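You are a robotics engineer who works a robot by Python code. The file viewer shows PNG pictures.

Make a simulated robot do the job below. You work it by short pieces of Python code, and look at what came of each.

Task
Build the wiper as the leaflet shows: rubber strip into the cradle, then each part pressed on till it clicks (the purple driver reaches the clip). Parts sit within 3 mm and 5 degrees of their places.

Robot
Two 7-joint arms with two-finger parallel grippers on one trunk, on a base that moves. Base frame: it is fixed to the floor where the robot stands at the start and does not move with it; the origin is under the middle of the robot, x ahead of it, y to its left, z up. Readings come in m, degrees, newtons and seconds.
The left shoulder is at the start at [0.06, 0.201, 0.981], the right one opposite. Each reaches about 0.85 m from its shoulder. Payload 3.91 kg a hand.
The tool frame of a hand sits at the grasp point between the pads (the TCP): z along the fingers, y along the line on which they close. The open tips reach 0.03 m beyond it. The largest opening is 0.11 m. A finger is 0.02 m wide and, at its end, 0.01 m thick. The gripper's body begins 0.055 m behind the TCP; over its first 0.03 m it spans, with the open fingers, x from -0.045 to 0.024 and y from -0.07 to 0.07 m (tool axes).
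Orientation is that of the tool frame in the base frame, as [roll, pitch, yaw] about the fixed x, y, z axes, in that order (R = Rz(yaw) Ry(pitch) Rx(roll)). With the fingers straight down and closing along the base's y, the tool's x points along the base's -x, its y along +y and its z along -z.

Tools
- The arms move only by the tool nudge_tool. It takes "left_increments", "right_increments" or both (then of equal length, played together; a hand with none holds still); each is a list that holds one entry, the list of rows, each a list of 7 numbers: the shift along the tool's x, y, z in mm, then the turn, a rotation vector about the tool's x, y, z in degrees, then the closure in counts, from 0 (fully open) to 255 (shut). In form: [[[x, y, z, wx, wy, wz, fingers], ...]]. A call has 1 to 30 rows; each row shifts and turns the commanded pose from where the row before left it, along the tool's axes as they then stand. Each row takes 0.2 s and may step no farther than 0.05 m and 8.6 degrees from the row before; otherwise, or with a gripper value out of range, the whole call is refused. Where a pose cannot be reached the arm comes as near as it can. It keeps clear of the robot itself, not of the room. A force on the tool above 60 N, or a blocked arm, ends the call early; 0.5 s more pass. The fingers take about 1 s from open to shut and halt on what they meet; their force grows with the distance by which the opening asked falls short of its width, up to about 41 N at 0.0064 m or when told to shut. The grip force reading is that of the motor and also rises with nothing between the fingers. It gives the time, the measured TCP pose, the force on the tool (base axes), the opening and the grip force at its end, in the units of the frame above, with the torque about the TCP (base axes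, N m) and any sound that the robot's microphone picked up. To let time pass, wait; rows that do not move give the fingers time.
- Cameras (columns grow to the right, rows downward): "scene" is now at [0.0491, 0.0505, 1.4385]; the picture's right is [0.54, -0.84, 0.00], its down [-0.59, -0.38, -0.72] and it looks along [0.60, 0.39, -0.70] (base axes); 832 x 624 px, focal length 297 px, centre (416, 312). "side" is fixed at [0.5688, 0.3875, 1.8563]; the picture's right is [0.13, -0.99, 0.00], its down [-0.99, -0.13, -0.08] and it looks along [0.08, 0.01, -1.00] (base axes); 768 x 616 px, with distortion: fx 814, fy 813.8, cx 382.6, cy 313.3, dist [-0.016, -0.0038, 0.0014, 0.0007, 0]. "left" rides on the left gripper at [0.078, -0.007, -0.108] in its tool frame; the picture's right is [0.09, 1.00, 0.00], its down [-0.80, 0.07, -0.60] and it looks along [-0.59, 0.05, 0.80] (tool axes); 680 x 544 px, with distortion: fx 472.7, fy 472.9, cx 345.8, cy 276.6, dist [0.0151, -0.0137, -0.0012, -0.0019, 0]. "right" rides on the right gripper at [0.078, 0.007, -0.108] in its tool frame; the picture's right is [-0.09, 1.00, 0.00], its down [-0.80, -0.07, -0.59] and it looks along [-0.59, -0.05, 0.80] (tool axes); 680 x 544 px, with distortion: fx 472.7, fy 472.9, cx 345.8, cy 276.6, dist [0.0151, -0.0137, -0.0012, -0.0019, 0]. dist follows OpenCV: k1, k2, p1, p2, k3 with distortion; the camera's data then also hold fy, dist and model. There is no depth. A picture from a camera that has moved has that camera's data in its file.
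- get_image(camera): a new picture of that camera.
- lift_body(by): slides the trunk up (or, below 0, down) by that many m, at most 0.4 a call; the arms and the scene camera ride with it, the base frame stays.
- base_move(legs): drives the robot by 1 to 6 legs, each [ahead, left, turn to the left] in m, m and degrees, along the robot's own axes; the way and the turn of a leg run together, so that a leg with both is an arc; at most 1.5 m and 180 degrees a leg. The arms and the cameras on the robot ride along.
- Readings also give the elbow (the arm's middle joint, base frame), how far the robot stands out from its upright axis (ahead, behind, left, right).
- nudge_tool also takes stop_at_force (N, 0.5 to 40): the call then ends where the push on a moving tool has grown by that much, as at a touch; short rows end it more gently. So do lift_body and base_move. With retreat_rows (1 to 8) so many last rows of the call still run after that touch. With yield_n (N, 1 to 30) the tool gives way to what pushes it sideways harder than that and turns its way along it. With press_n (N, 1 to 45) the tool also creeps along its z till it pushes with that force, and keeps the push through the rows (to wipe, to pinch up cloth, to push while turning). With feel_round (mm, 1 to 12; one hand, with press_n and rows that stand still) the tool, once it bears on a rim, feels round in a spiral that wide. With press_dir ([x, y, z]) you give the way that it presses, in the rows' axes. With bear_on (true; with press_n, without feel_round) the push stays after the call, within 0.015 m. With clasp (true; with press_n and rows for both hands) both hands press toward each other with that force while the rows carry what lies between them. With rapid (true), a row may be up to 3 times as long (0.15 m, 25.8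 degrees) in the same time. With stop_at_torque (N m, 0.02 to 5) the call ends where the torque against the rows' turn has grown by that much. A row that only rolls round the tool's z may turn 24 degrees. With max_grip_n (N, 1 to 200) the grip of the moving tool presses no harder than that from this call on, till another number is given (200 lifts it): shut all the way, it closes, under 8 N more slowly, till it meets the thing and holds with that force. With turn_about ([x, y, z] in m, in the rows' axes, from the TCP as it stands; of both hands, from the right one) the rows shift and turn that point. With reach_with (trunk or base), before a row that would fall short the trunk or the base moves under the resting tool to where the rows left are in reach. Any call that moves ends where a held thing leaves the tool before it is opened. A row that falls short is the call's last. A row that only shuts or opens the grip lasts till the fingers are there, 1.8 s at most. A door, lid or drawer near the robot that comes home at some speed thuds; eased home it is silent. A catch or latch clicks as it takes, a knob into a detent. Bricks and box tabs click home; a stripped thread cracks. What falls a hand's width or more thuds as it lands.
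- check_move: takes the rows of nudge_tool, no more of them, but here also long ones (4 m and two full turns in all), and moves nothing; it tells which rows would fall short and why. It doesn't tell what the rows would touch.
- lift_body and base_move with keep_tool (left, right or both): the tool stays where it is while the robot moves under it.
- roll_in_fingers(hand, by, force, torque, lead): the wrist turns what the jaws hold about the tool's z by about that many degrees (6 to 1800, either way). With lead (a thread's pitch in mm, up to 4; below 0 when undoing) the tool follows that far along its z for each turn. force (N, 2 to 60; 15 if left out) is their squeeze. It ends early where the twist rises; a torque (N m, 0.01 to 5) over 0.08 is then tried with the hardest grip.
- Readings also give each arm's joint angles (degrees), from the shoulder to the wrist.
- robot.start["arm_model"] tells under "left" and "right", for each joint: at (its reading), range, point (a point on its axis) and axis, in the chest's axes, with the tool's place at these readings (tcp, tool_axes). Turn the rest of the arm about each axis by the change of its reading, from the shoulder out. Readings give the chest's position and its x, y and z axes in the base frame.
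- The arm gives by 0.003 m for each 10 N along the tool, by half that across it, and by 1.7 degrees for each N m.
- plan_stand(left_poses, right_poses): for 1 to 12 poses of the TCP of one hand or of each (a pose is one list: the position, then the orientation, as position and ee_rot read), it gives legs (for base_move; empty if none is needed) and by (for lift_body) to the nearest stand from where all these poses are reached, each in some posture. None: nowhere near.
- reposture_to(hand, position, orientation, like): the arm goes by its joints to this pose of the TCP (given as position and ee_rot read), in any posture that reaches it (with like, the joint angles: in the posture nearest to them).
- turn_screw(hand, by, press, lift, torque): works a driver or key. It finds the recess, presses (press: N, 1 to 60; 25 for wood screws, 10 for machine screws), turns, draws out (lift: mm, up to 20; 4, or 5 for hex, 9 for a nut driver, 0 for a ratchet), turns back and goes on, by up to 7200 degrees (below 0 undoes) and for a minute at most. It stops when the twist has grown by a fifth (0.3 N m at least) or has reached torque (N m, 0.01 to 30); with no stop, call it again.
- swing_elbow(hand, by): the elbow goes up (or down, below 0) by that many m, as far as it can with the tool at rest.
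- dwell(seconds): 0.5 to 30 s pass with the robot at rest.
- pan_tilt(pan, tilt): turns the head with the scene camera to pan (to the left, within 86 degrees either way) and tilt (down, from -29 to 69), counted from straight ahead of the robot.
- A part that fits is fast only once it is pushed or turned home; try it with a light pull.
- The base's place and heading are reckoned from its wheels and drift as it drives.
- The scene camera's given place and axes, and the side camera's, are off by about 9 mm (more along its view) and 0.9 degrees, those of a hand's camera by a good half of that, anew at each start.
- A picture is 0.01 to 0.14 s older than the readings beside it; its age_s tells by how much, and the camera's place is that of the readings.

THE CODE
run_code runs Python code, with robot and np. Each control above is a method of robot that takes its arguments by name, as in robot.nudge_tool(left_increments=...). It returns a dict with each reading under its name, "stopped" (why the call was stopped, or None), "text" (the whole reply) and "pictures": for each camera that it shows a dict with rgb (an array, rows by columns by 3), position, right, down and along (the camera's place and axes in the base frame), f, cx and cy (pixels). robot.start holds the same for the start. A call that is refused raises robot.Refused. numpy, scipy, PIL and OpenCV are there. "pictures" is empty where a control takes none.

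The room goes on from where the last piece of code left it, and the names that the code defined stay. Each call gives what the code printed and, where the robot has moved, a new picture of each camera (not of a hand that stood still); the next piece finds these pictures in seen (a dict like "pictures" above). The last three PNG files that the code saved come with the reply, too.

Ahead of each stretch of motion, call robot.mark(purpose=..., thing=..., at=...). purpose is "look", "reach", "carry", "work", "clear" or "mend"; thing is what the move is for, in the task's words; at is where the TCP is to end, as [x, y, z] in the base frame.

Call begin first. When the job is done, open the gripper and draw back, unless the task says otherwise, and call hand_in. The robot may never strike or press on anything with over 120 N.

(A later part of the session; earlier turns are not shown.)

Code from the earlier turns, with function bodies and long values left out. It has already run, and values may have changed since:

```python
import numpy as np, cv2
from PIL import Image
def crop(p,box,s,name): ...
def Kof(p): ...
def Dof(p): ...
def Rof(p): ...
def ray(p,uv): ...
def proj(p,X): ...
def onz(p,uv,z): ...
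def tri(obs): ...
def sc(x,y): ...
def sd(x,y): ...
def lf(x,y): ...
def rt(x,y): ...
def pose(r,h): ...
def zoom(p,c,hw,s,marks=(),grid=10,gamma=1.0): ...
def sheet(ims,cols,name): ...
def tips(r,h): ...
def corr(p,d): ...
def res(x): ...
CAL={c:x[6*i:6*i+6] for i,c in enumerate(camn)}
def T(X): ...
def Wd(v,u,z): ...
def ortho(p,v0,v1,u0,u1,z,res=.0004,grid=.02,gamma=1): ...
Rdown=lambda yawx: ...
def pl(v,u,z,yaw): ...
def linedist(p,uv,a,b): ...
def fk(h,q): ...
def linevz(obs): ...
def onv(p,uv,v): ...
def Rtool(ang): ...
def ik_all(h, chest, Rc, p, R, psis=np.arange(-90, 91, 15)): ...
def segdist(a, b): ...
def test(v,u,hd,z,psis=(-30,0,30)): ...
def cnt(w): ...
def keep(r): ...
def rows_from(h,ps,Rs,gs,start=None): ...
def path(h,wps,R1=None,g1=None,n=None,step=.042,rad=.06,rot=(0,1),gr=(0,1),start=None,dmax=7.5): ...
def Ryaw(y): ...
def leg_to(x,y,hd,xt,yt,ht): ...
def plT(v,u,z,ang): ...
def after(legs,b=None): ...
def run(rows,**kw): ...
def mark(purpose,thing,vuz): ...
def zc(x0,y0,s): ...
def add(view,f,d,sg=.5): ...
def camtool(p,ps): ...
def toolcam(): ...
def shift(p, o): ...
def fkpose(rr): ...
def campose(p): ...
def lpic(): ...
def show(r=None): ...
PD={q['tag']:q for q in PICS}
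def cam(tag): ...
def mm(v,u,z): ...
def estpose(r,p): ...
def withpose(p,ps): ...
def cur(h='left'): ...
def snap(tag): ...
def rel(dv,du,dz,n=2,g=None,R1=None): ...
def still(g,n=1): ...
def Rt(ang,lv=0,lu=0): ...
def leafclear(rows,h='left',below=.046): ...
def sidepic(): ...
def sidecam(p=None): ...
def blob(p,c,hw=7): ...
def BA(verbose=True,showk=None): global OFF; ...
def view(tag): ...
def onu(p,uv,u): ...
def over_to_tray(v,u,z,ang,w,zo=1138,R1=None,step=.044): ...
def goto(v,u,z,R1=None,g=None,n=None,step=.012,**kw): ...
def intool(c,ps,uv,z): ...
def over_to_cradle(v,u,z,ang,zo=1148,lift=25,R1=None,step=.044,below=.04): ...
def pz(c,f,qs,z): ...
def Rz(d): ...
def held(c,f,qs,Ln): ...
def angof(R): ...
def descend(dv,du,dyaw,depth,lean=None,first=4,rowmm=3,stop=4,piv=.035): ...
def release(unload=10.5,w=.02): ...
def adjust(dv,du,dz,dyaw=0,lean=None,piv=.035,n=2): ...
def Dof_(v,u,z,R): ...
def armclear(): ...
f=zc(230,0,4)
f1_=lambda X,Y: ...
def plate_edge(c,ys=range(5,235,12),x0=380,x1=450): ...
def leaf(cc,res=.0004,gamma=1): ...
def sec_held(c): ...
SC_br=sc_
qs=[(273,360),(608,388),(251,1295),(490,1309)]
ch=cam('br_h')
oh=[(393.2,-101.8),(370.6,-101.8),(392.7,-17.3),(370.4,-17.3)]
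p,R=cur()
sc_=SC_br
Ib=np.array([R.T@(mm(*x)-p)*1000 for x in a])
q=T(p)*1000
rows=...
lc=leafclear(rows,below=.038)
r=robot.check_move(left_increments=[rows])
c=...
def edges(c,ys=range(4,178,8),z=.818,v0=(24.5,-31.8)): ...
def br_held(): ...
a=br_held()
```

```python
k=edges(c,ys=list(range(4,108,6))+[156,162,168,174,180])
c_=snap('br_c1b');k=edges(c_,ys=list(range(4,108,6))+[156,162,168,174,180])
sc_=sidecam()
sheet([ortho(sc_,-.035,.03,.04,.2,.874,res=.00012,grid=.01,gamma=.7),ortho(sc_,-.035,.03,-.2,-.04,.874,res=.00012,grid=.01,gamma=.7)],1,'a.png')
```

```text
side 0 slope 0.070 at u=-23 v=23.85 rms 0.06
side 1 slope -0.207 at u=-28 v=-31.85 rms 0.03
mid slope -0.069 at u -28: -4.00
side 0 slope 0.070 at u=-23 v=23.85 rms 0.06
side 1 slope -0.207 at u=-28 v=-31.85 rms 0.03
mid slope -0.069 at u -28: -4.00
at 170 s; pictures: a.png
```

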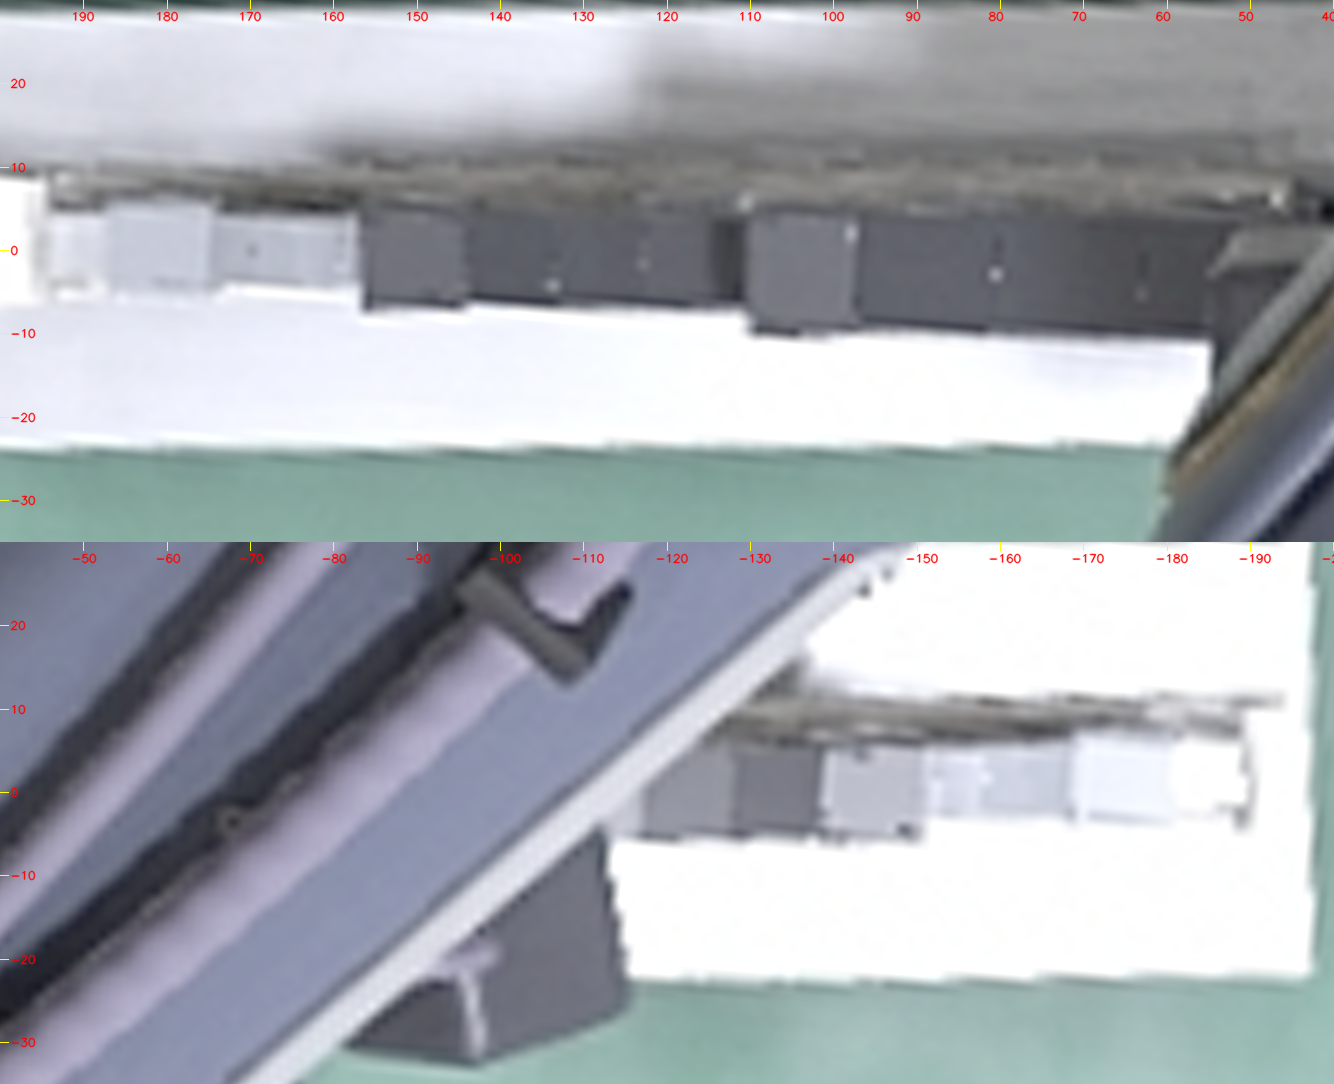

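```python
r=run(rel(-.9,.3,-2.5,n=2)+[[0,0,2.5,0,0,0,255],[0,0,2.5,0,0,0,255]],stop_at_force=4)
c=snap('br_c2');k=edges(c,ys=list(range(4,108,6))+[170,175,180]);a=br_held()
sc_=sidecam()
Image.fromarray(zoom(c,(340,172),(110,172),4,grid=20,gamma=.7)).save('a.png')
Image.fromarray(ortho(sc_,-.03,.02,.04,.2,.865,res=.00012,grid=.01,gamma=.7)).save('b.png')
```

```text
t 170.7 vuz [ -3.38   4.63 892.48] ang -89.86 lean -0.18 -0.08 F [ 0.5 -0.5 -1.1] M [-0.01  0.01  0.01] w 0.022 gf 41.3 elb [ 0.172 -0.148  1.303] q [89, 37, -32, 85, 36, 48, -49] cz 1.1187 stopped None
side 0 slope 0.203 at u=-27 v=24.39 rms 0.05
side 1 slope -0.175 at u=-32 v=-31.27 rms 0.03
mid slope 0.014 at u -32: -3.45
box near [ -3.27 -38.76 873.33] far [ -3.64  46.75 873.36] slope -0.25 tool slope -0.14
at 171 s; pictures: scene, left, side, a.png, b.png
```

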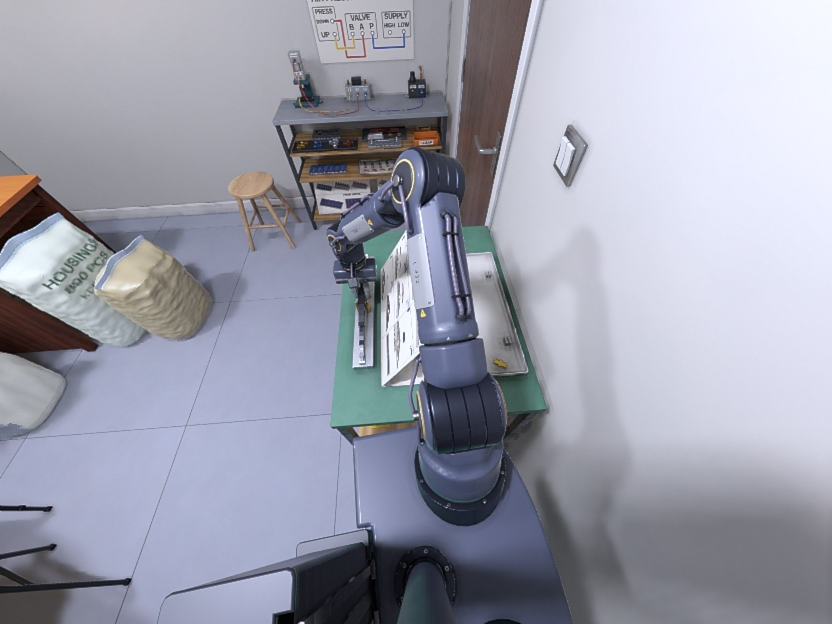

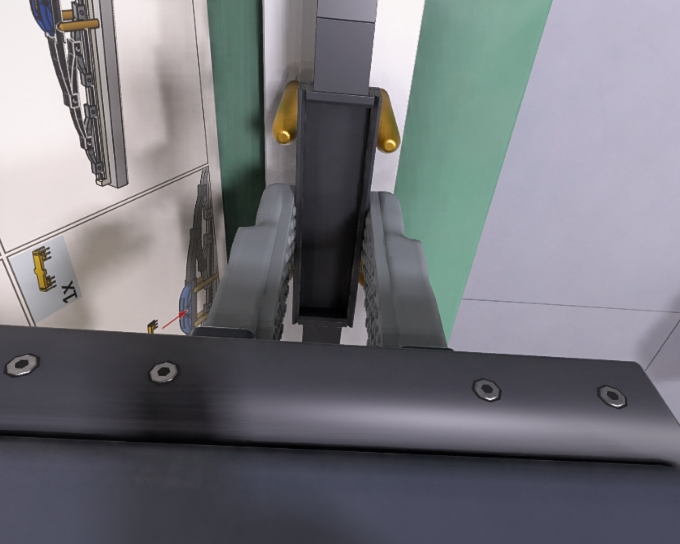

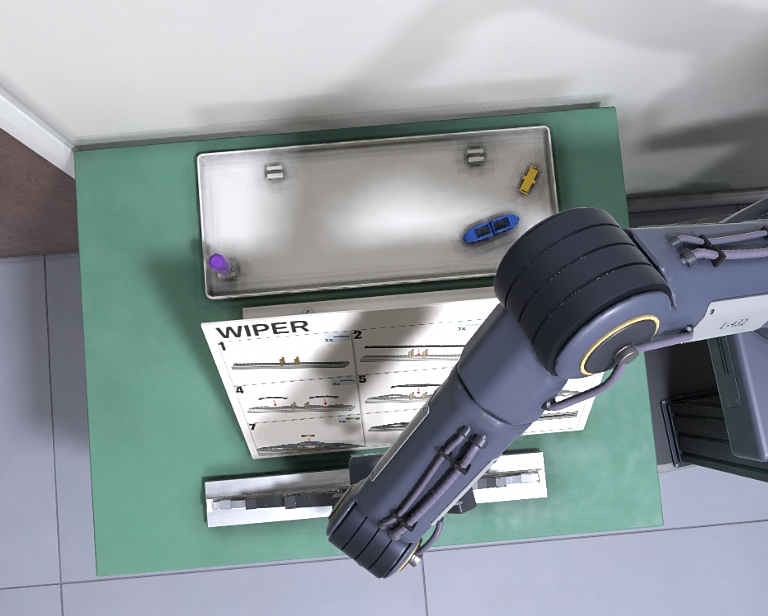

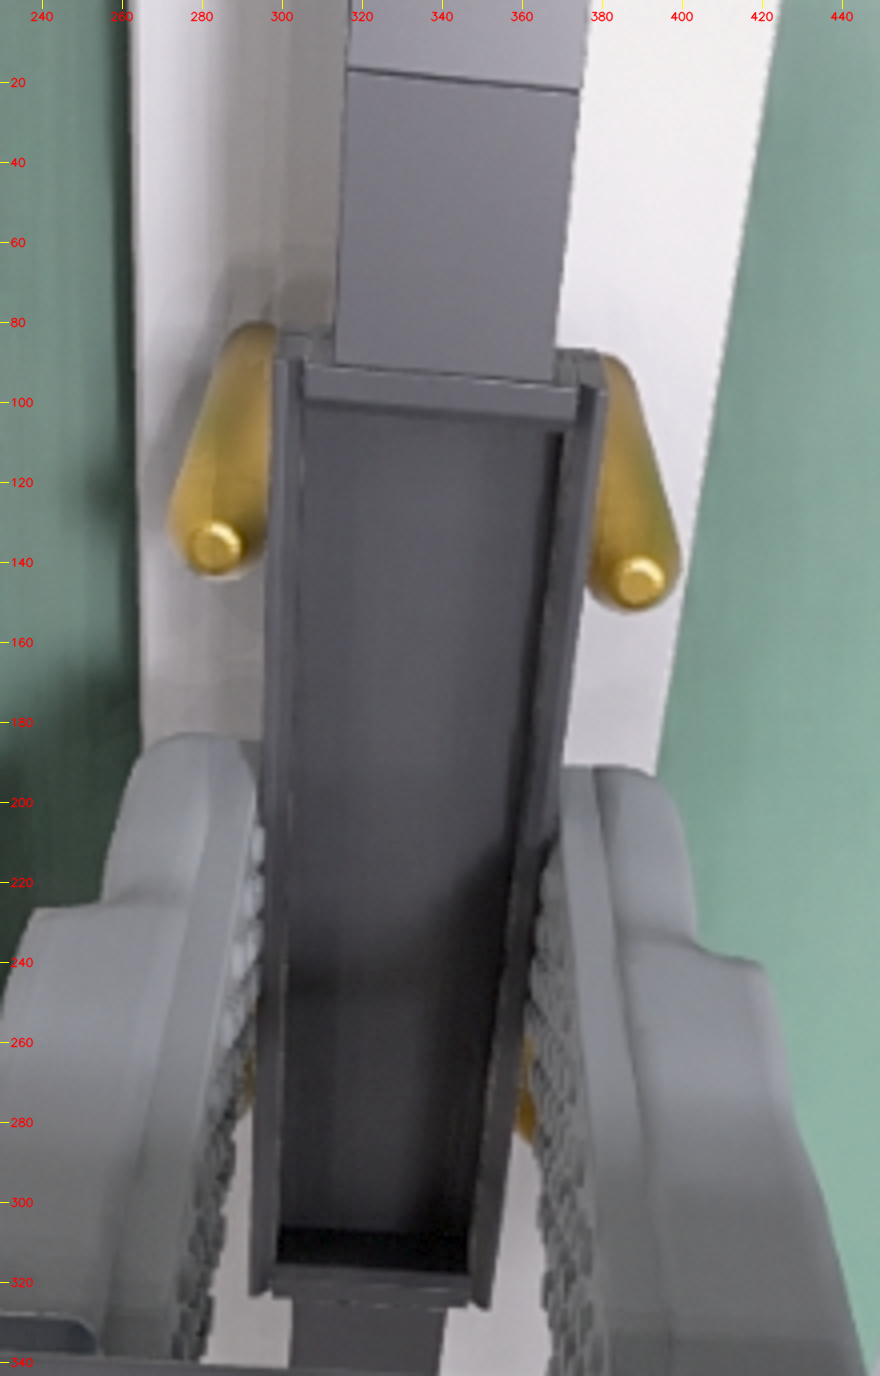

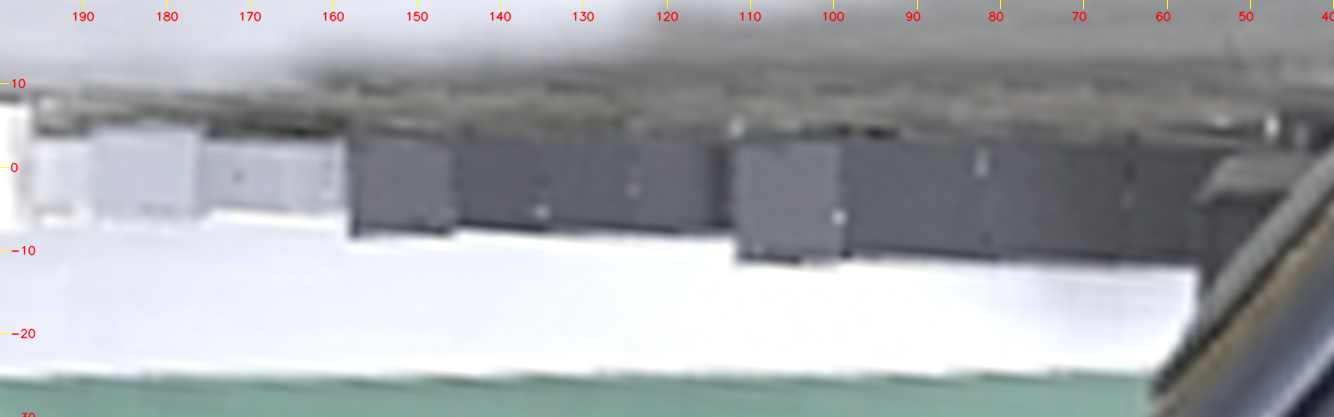

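```python
r=run(rel(0,-.3,-7,n=4),stop_at_force=4)
c=snap('br_c3');k=edges(c,ys=list(range(4,108,6))+[170,175,180]);a=br_held()
sc_=sidecam()
Image.fromarray(ortho(sc_,-.03,.02,.04,.2,.858,res=.00012,grid=.01,gamma=.7)).save('b.png')
```

```text
t 172.2 vuz [ -4.31   3.84 888.04] ang -89.86 lean -0.11 -0.18 F [ 0.4  0.2 -0.2] M [-0.02  0.01  0.  ] w 0.022 gf 41.2 elb [ 0.174 -0.149  1.302] q [89, 37, -32, 85, 36, 48, -49] cz 1.1187 stopped stopped in row 4 (left hand): the force on the tool changed by as much as was asked; the commanded pose now lies on the row's line, as far along as the tool got
   >> stopped in row 4 (left hand): the force on the tool changed by as much as was asked; the commanded pose now lies on the row's line, as far along as the tool got
side 0 slope 0.044 at u=-29 v=23.85 rms 0.07
side 1 slope -0.179 at u=-34 v=-31.72 rms 0.03
mid slope -0.068 at u -34: -3.94
box near [ -4.17 -39.58 868.97] far [ -4.55  45.93 868.85] slope -0.25 tool slope -0.14
at 172 s; pictures: scene, left, side, b.png
```

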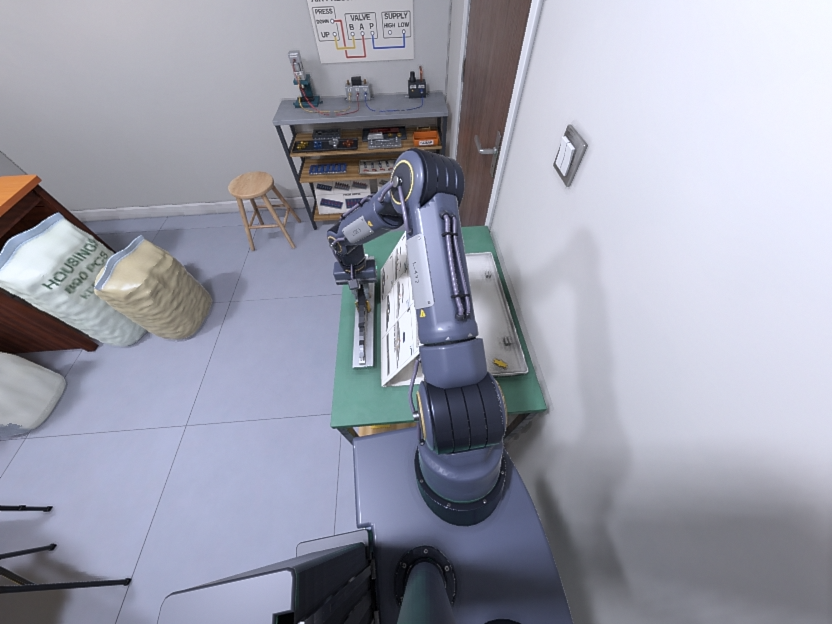

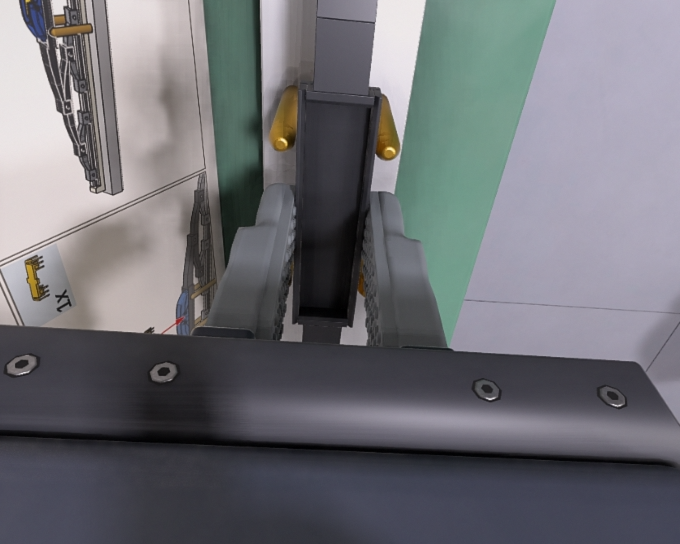

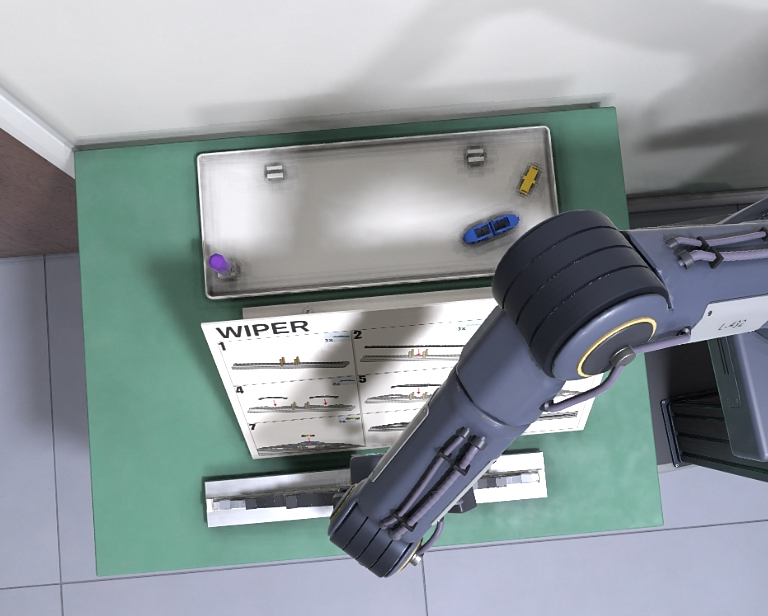

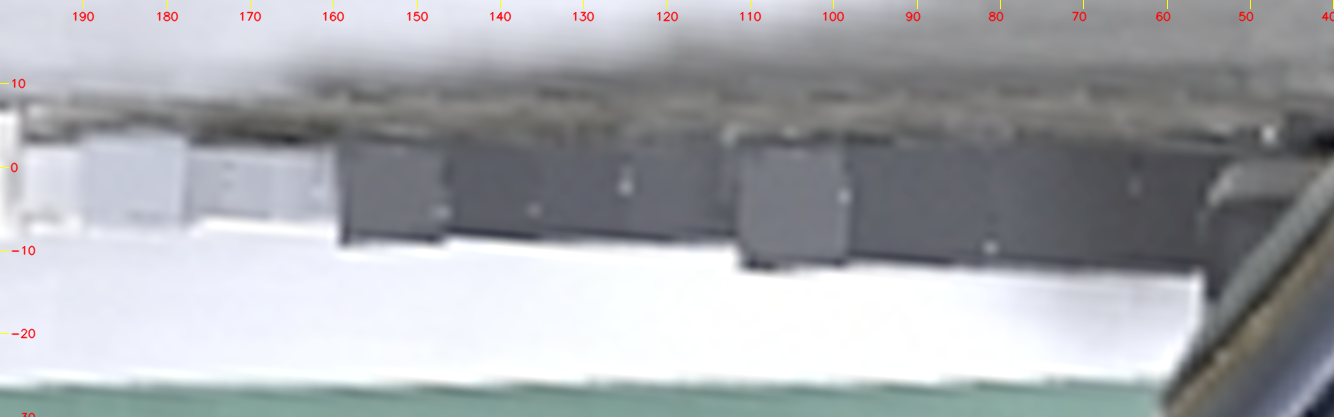

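```python
r=run(rel(.35,0,.3,n=1))
c=snap('br_c4');k=edges(c,ys=list(range(4,108,6))+[170,175,180]);a=br_held()
```

```text
t 172.5 vuz [ -4.31   3.84 888.04] ang -89.86 lean -0.11 -0.18 F [ 0.2  0.7 -0.1] M [ 0.02  0.01 -0.01] w 0.022 gf 41.2 elb [ 0.174 -0.149  1.302] q [89, 37, -32, 85, 36, 48, -49] cz 1.1187 stopped None
side 0 slope 0.033 at u=-29 v=23.85 rms 0.07
side 1 slope -0.176 at u=-34 v=-31.73 rms 0.03
mid slope -0.071 at u -34: -3.94
box near [ -4.17 -39.58 868.97] far [ -4.55  45.93 868.85] slope -0.25 tool slope -0.14
at 173 s; pictures: scene, side
```

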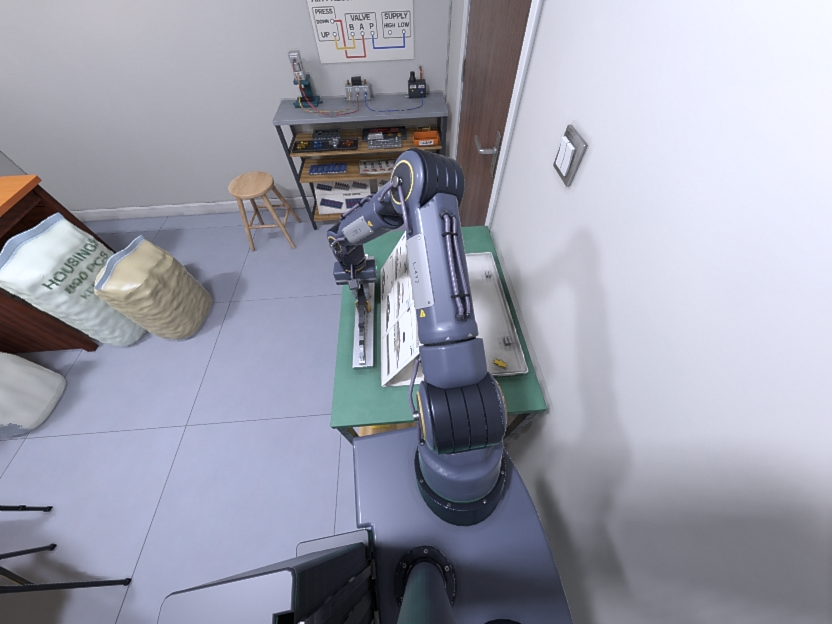

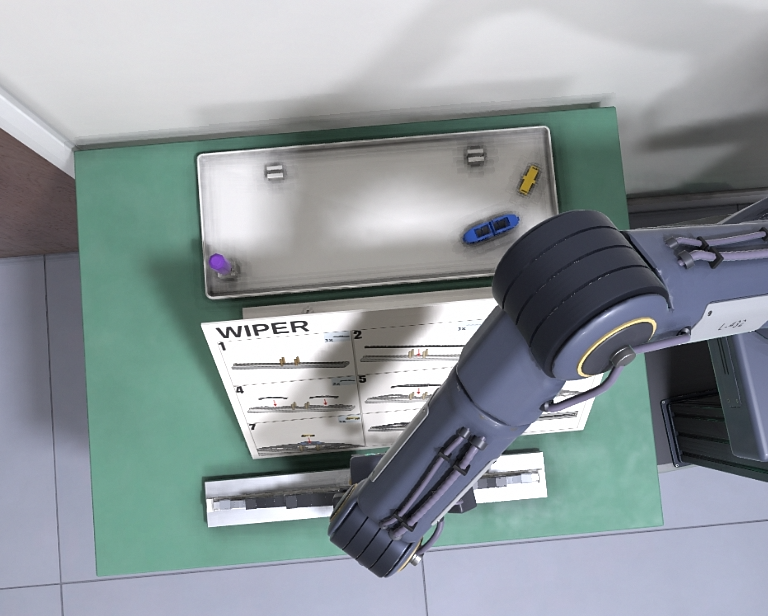

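```python
r=robot.get_image(camera='left');print(r['text'][:600]);print(r.keys())
```

```text
taken
dict_keys(['stopped', 'text', 'taken', 'pictures'])
at 173 s; pictures: none, as the robot has not moved
```

```python
p2=r['pictures']['left'];c2_=corr(withpose(p2,PD['br_c4']['pose']),CAL['left'])
k=edges(c2_,ys=list(range(4,108,6))+[170,175,180]);print((T(campose(p2)[0])*1000).round(2),(T(campose(PD['br_c4']['p'])[0])*1000).round(2))
```

```text
side 0 slope 0.038 at u=-29 v=23.85 rms 0.07
side 1 slope -0.174 at u=-34 v=-31.72 rms 0.03
mid slope -0.068 at u -34: -3.94
[ -4.86   3.58 888.49] [ -4.31   3.84 888.04]
at 173 s; pictures: none, as the robot has not moved
```

```python
r=run(rel(.3,0,.8,n=1)+still(255,1)+[[0,0,1.5,0,0,0,255]]*3,stop_at_force=4)
c=snap('br_c5');k=edges(c,ys=list(range(4,108,6))+[170,175,180]);a=br_held()
sc_=sidecam()
Image.fromarray(ortho(sc_,-.03,.02,.04,.2,.858,res=.00012,grid=.01,gamma=.7)).save('b.png')
```

```text
t 174.2 vuz [ -4.12   4.47 886.94] ang -89.86 lean -0.14 -0.10 F [ 0.6 -0.2 -1.1] M [-0.01 -0.02 -0.01] w 0.022 gf 40.6 elb [ 0.172 -0.146  1.302] q [89, 37, -32, 85, 36, 48, -49] cz 1.1187 stopped stopped in row 5 (left hand): the force on the tool changed by as much as was asked; the commanded pose now lies on the row's line, as far along as the tool got
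   >> heard: snap
   >> stopped in row 5 (left hand): the force on the tool changed by as much as was asked; the commanded pose now lies on the row's line, as far along as the tool got
side 0 slope 0.140 at u=-29 v=23.31 rms 0.06
side 1 slope -0.174 at u=-34 v=-32.03 rms 0.02
mid slope -0.017 at u -34: -4.37
box near [ -4.   -38.93 867.81] far [ -4.37  46.58 867.8 ] slope -0.25 tool slope -0.14
at 174 s; pictures: scene, side, b.png
```

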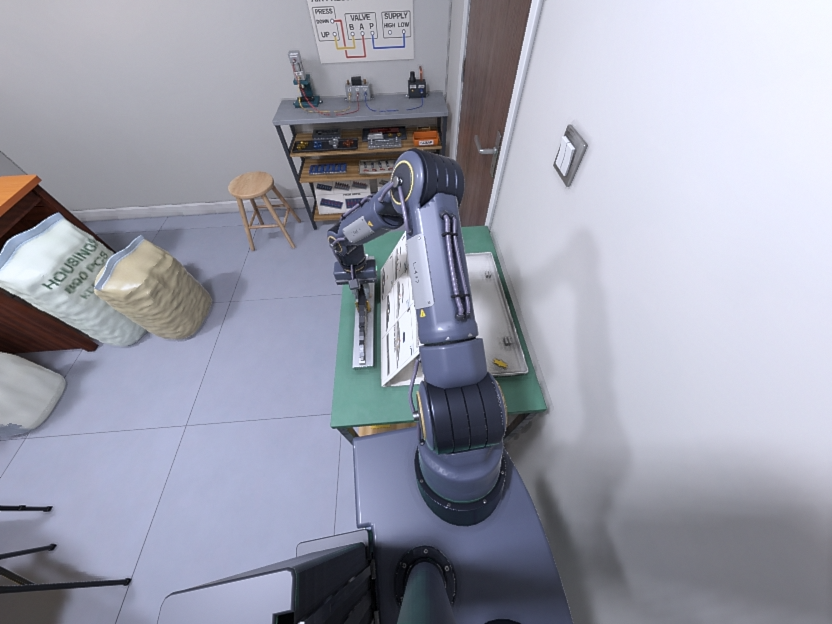

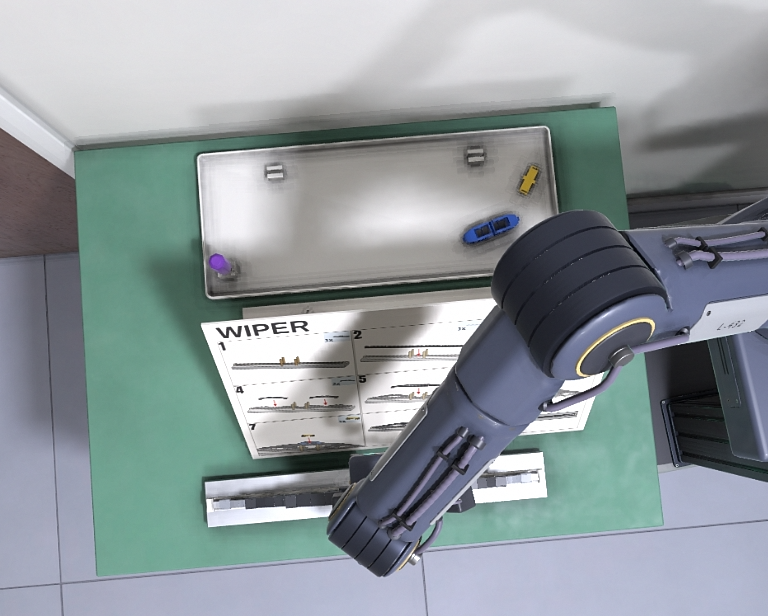

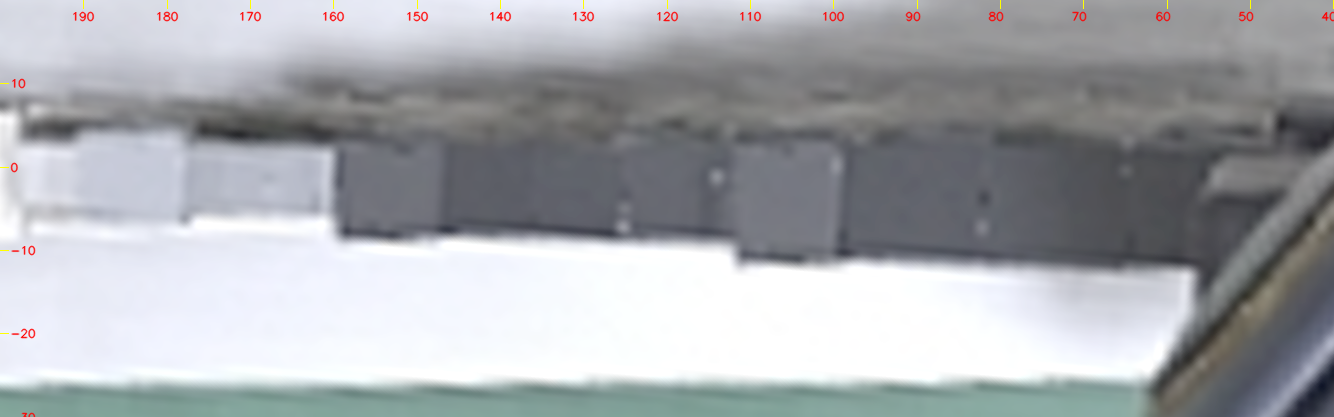

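```python
mark('work','bridge',(-.004,.004,.883))
r=run(still(255,7),press_n=20)
c=snap('br_c6');k=edges(c,ys=list(range(4,108,6))+[170,175,180]);a=br_held()
sc_=sidecam()
Image.fromarray(ortho(sc_,-.03,.02,.04,.2,.858,res=.00012,grid=.01,gamma=.7)).save('b.png')
sheet([zoom(cam(t),(340,120),(80,60),4,grid=20,gamma=.7) for t in ['br_c2','br_c3','br_c5','br_c6']],2,'a.png')
```

```text
t 175.7 vuz [ -3.35   4.36 886.28] ang -89.85 lean -0.24 -0.03 F [ 0.9  0.6 19.5] M [-0.17 -0.05  0.01] w 0.022 gf 40.6 elb [ 0.173 -0.147  1.3  ] q [89, 38, -32, 85, 36, 48, -49] cz 1.1191 stopped None
side 0 slope 0.079 at u=-29 v=24.06 rms 0.05
side 1 slope -0.146 at u=-34 v=-31.31 rms 0.03
mid slope -0.033 at u -34: -3.63
box near [ -3.25 -39.02 867.09] far [ -3.64  46.49 867.2 ] slope -0.26 tool slope -0.15
at 176 s; pictures: scene, side, b.png, a.png
```

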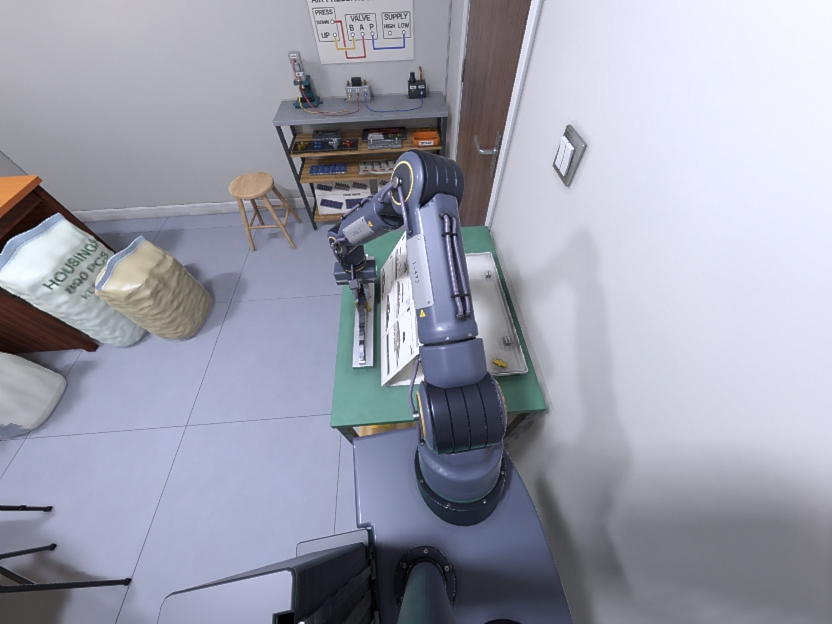

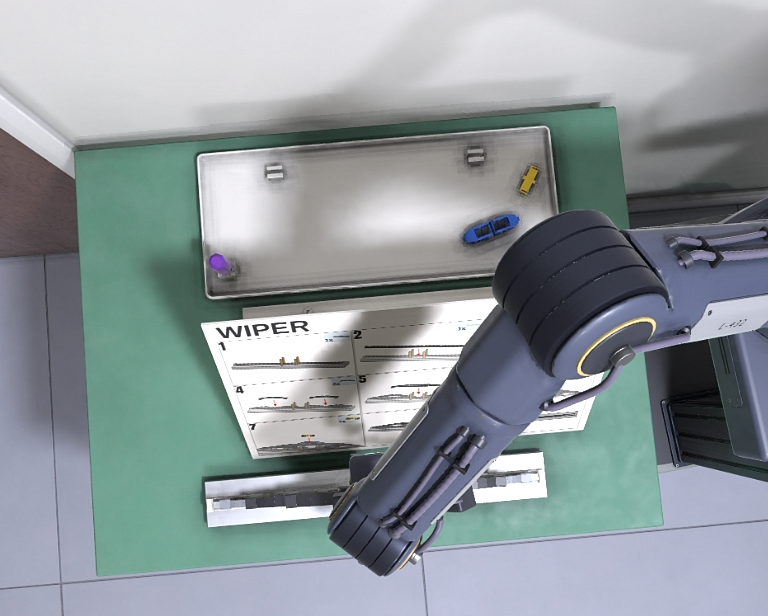

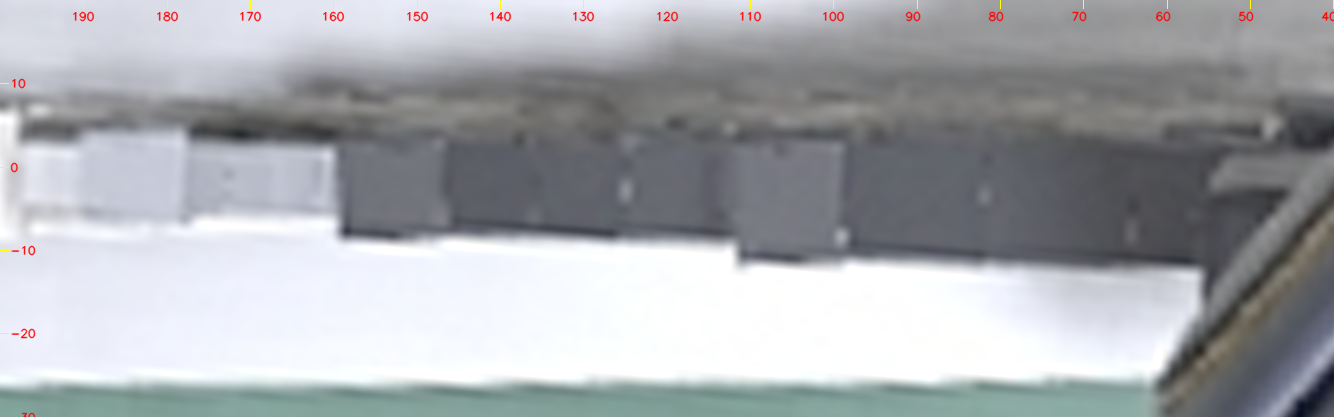

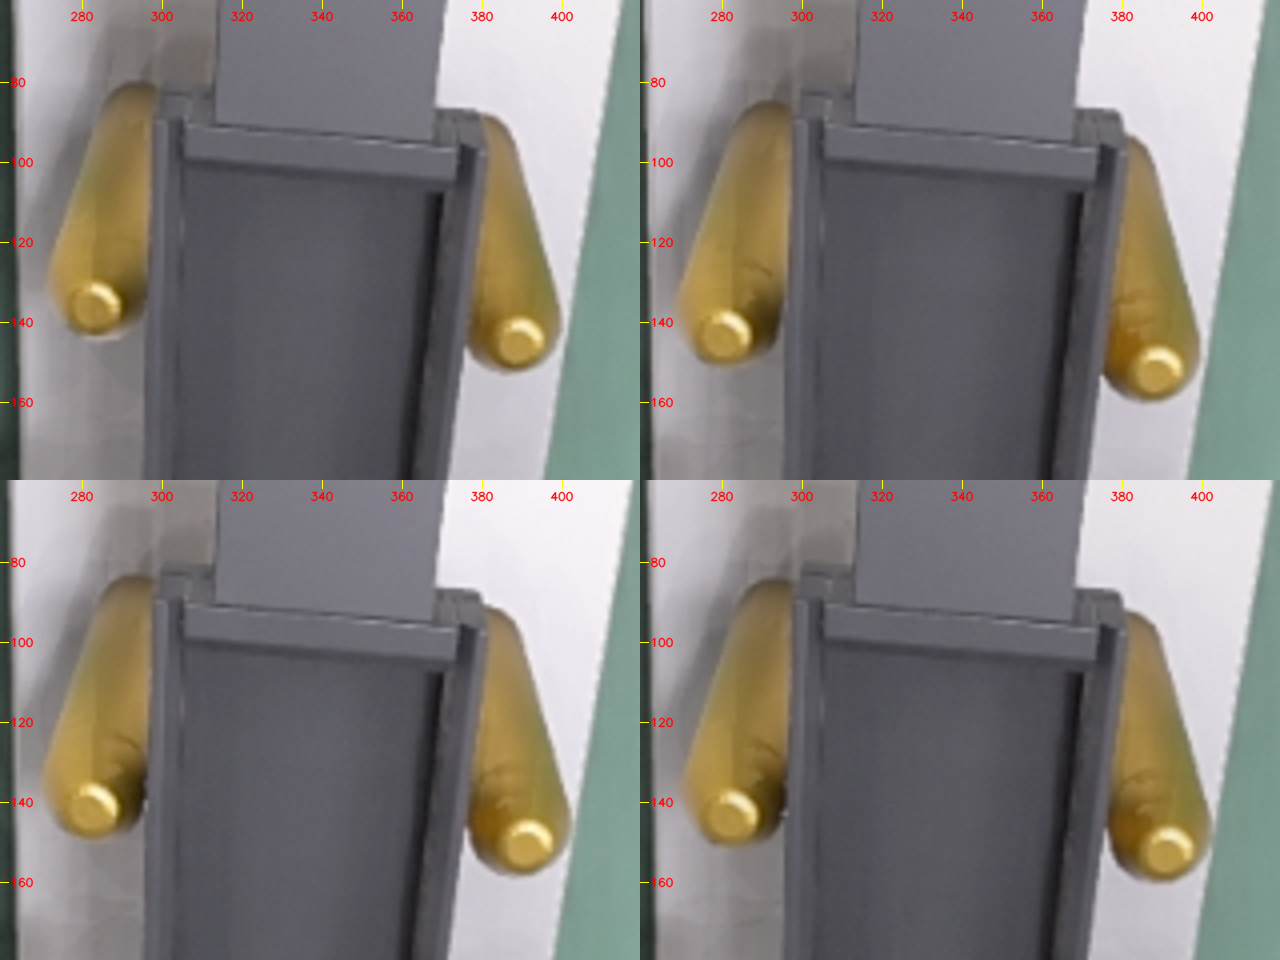

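```python
ims=[]
for t in ['sA_c1','sA_c2','sA_c3']:
    cc=cam(t);ims.append(np.ascontiguousarray(np.rot90(zoom(cc,(160,110),(100,110),5,grid=0),-1)))
sheet(ims[:2],1,'a.png')
ims=[]
for t,cx in [('sA_h',(150,70)),('sA_pre',(120,80)),('sB_h',(110,170)),('sB_grip',(65,200))]:
    ims.append(zoom(cam(t),cx,(55,45),7,grid=10,gamma=.55))
sheet(ims,2,'b.png')
```

```text
at 176 s; pictures: a.png, b.png
```

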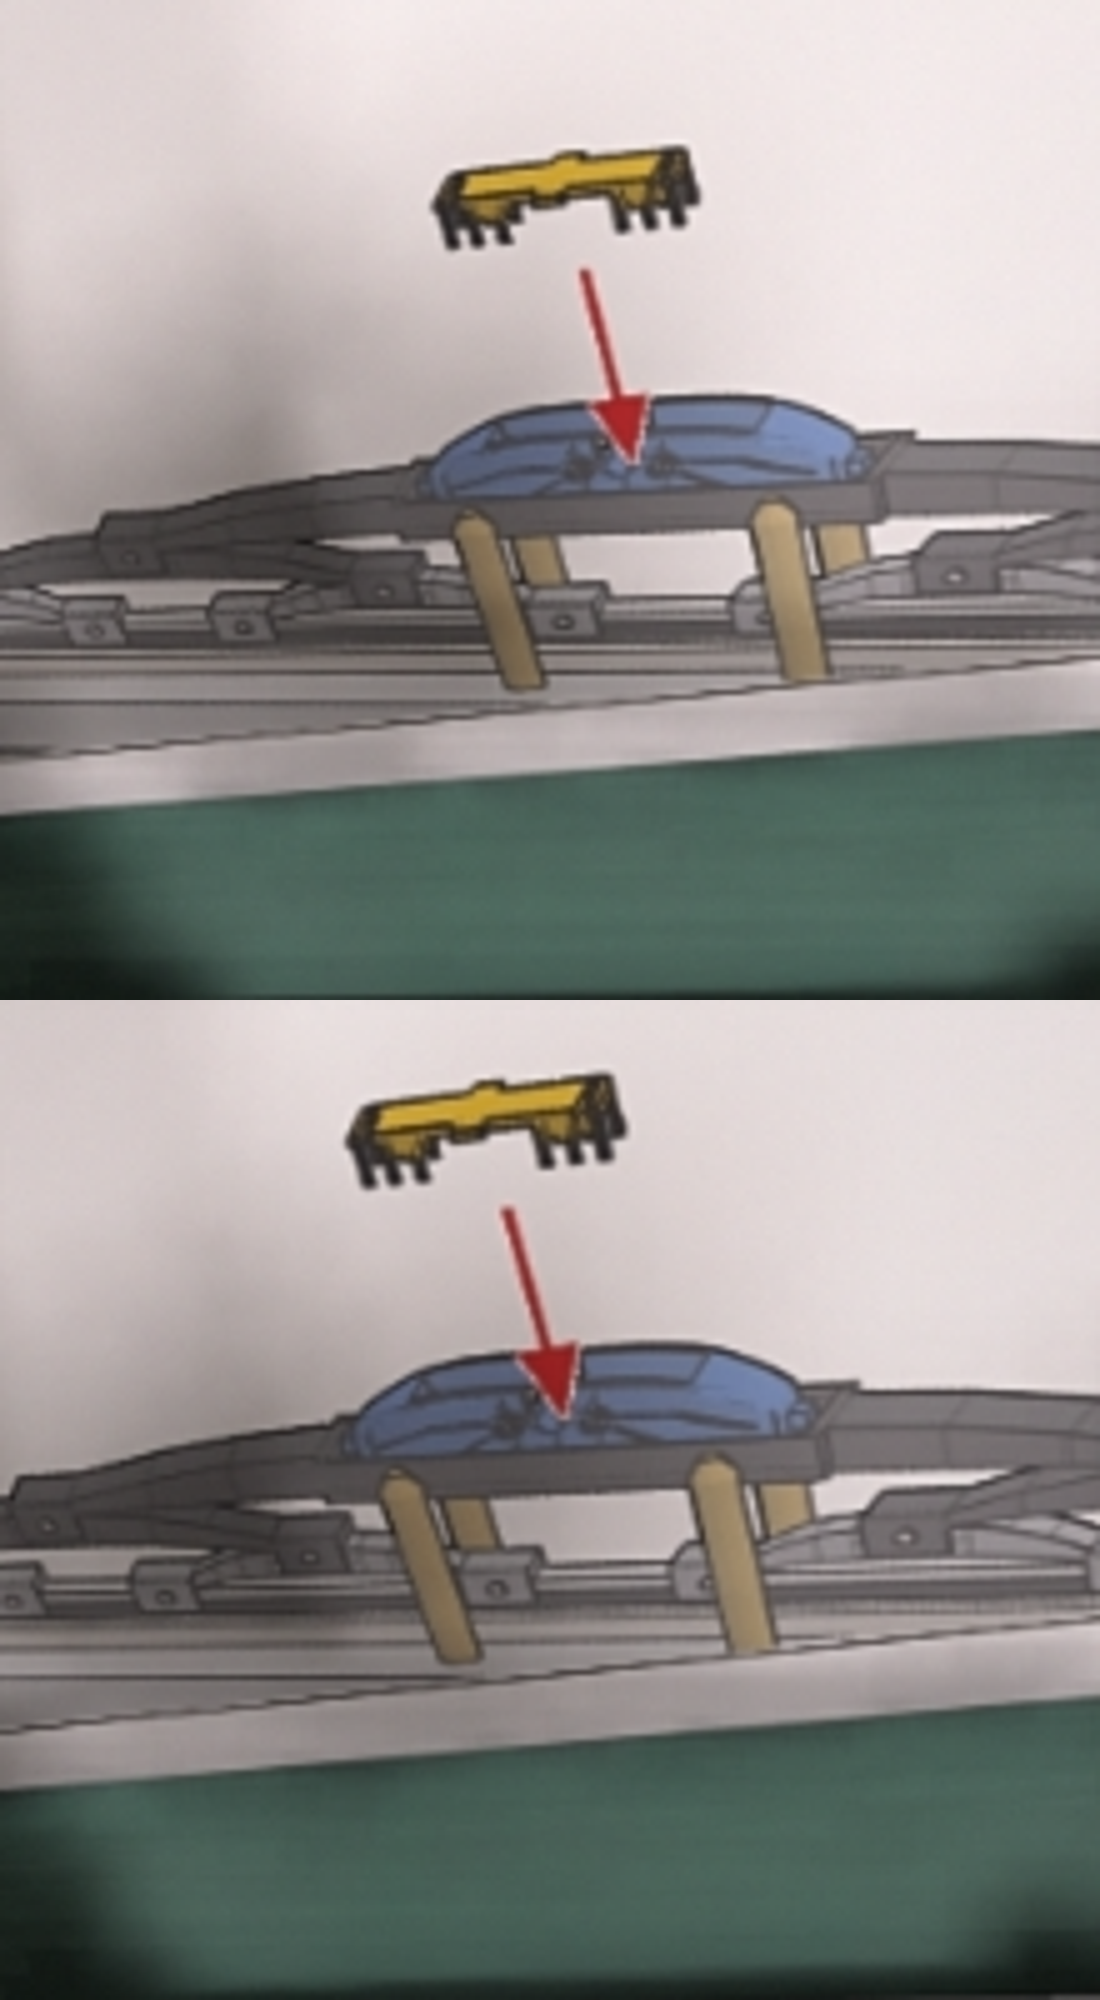

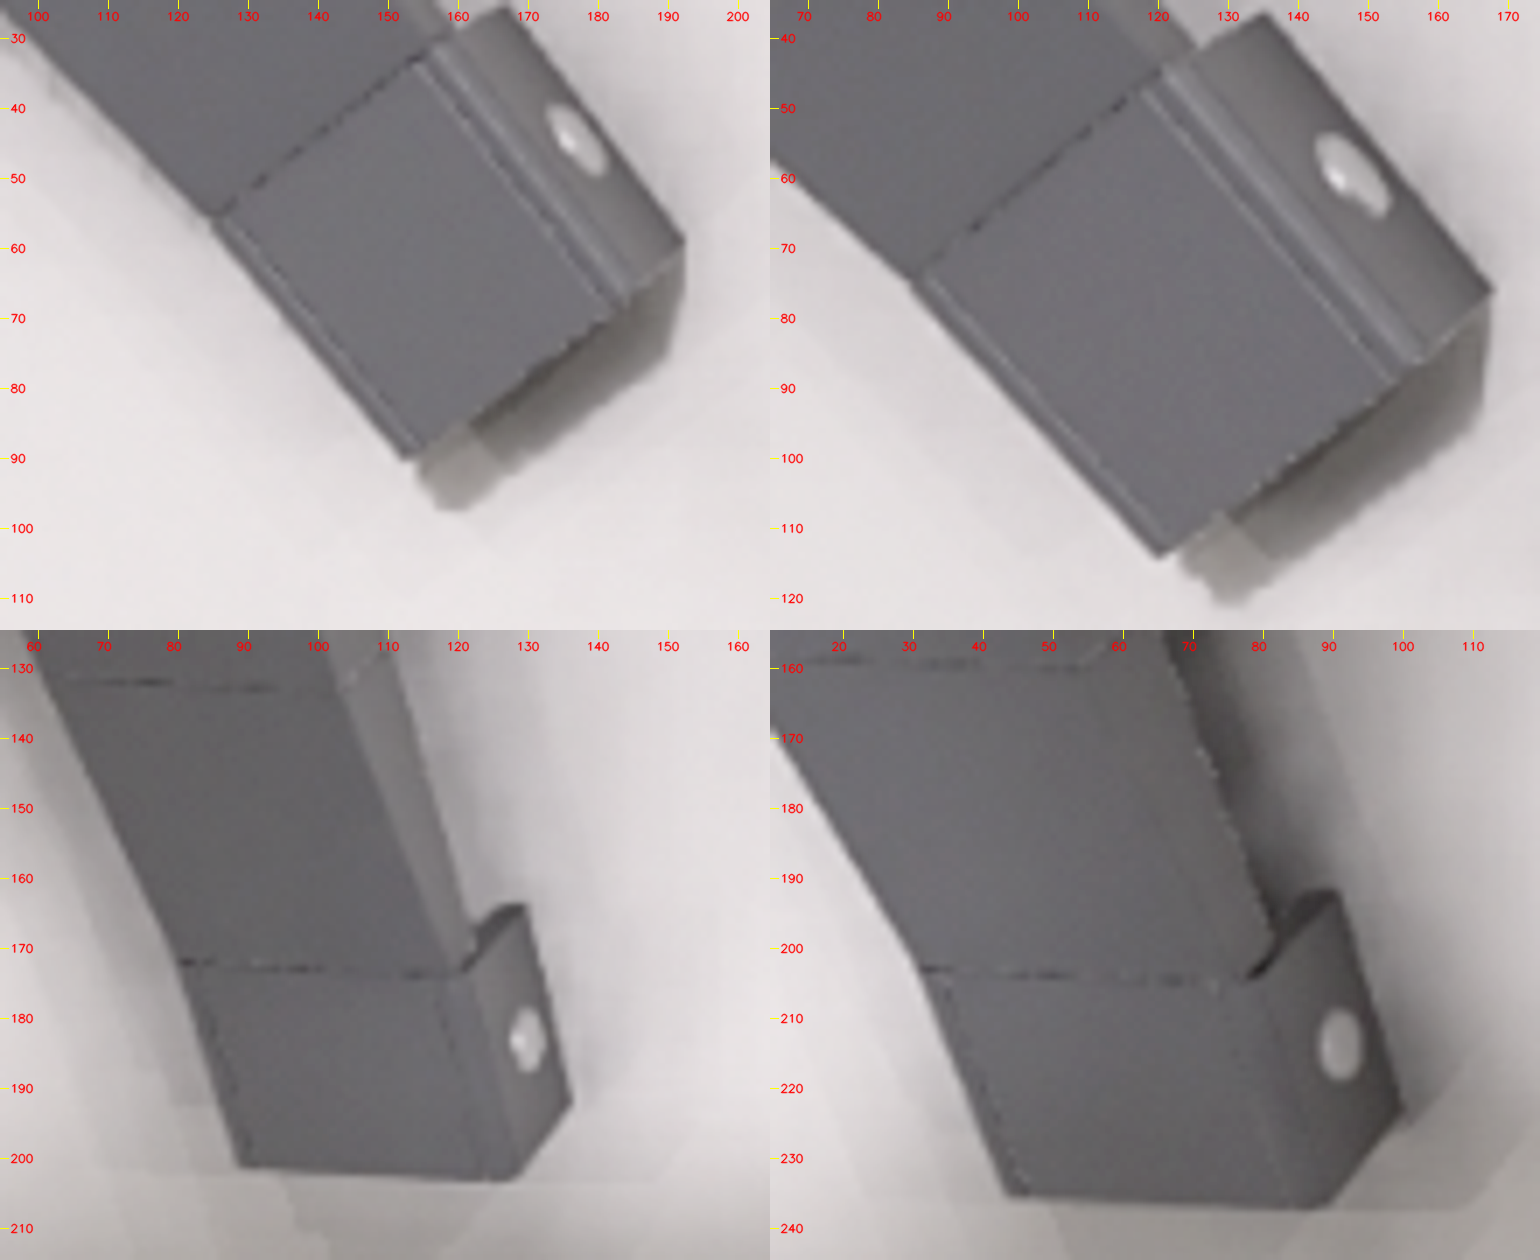

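```python
X,e=tri([(cam('sA_h'),(152.4,90.2)),(cam('sA_pre'),(119.9,114.2)),(cam('sB_h'),(88.5,201.1)),(cam('sB_grip'),(43.2,235.1))]);print((T(X)*1000).round(2),e)
X,e=tri([(cam('sA_h'),(192.4,58.9)),(cam('sA_pre'),(167.8,76.0)),(cam('sB_h'),(136.4,192.2)),(cam('sB_grip'),(99.6,223))]);print((T(X)*1000).round(2),e)
ims=[];best=[]
for t in PD:
    cc=cam(t);uv=proj(cc,mm(313,-170,815)[None])[0];d=(mm(313,-170,815)-cc['position'])
    if 0<uv[0]<680 and 0<uv[1]<345 and d@cc['along']>0 and T(np.array(cc['position']))[0]>.2: best.append((t,uv.round(0),round(np.linalg.norm(d),3)))
print(best)
for t,uv,d in best:
    hw=int(45*.472/d/1.0)+8;s=600/(2*hw)
    ims.append(zoom(cam(t),uv,hw,s,grid=20,gamma=.7))
sheet(ims,3,'a.png')
```

```text
[389.3   50.78 812.69] [[-0.7, -0.4], [1.0, 0.1], [0.0, 1.1], [-0.4, -1.0]]
[373.75  50.73 803.13] [[-0.6, -0.4], [0.7, 0.1], [-0.3, 1.0], [0.2, -0.9]]
[('y2_h', array([642., 161.]), np.float64(0.219)), ('y3_h', array([546., 163.]), np.float64(0.198)), ('y3_grip', array([579., 195.]), np.float64(0.178)), ('y4_h', array([231., 125.]), np.float64(0.191)), ('y4_pre', array([211., 166.]), np.float64(0.162)), ('y4_grip', array([215., 169.]), np.float64(0.164))]
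at 176 s; pictures: a.png
```

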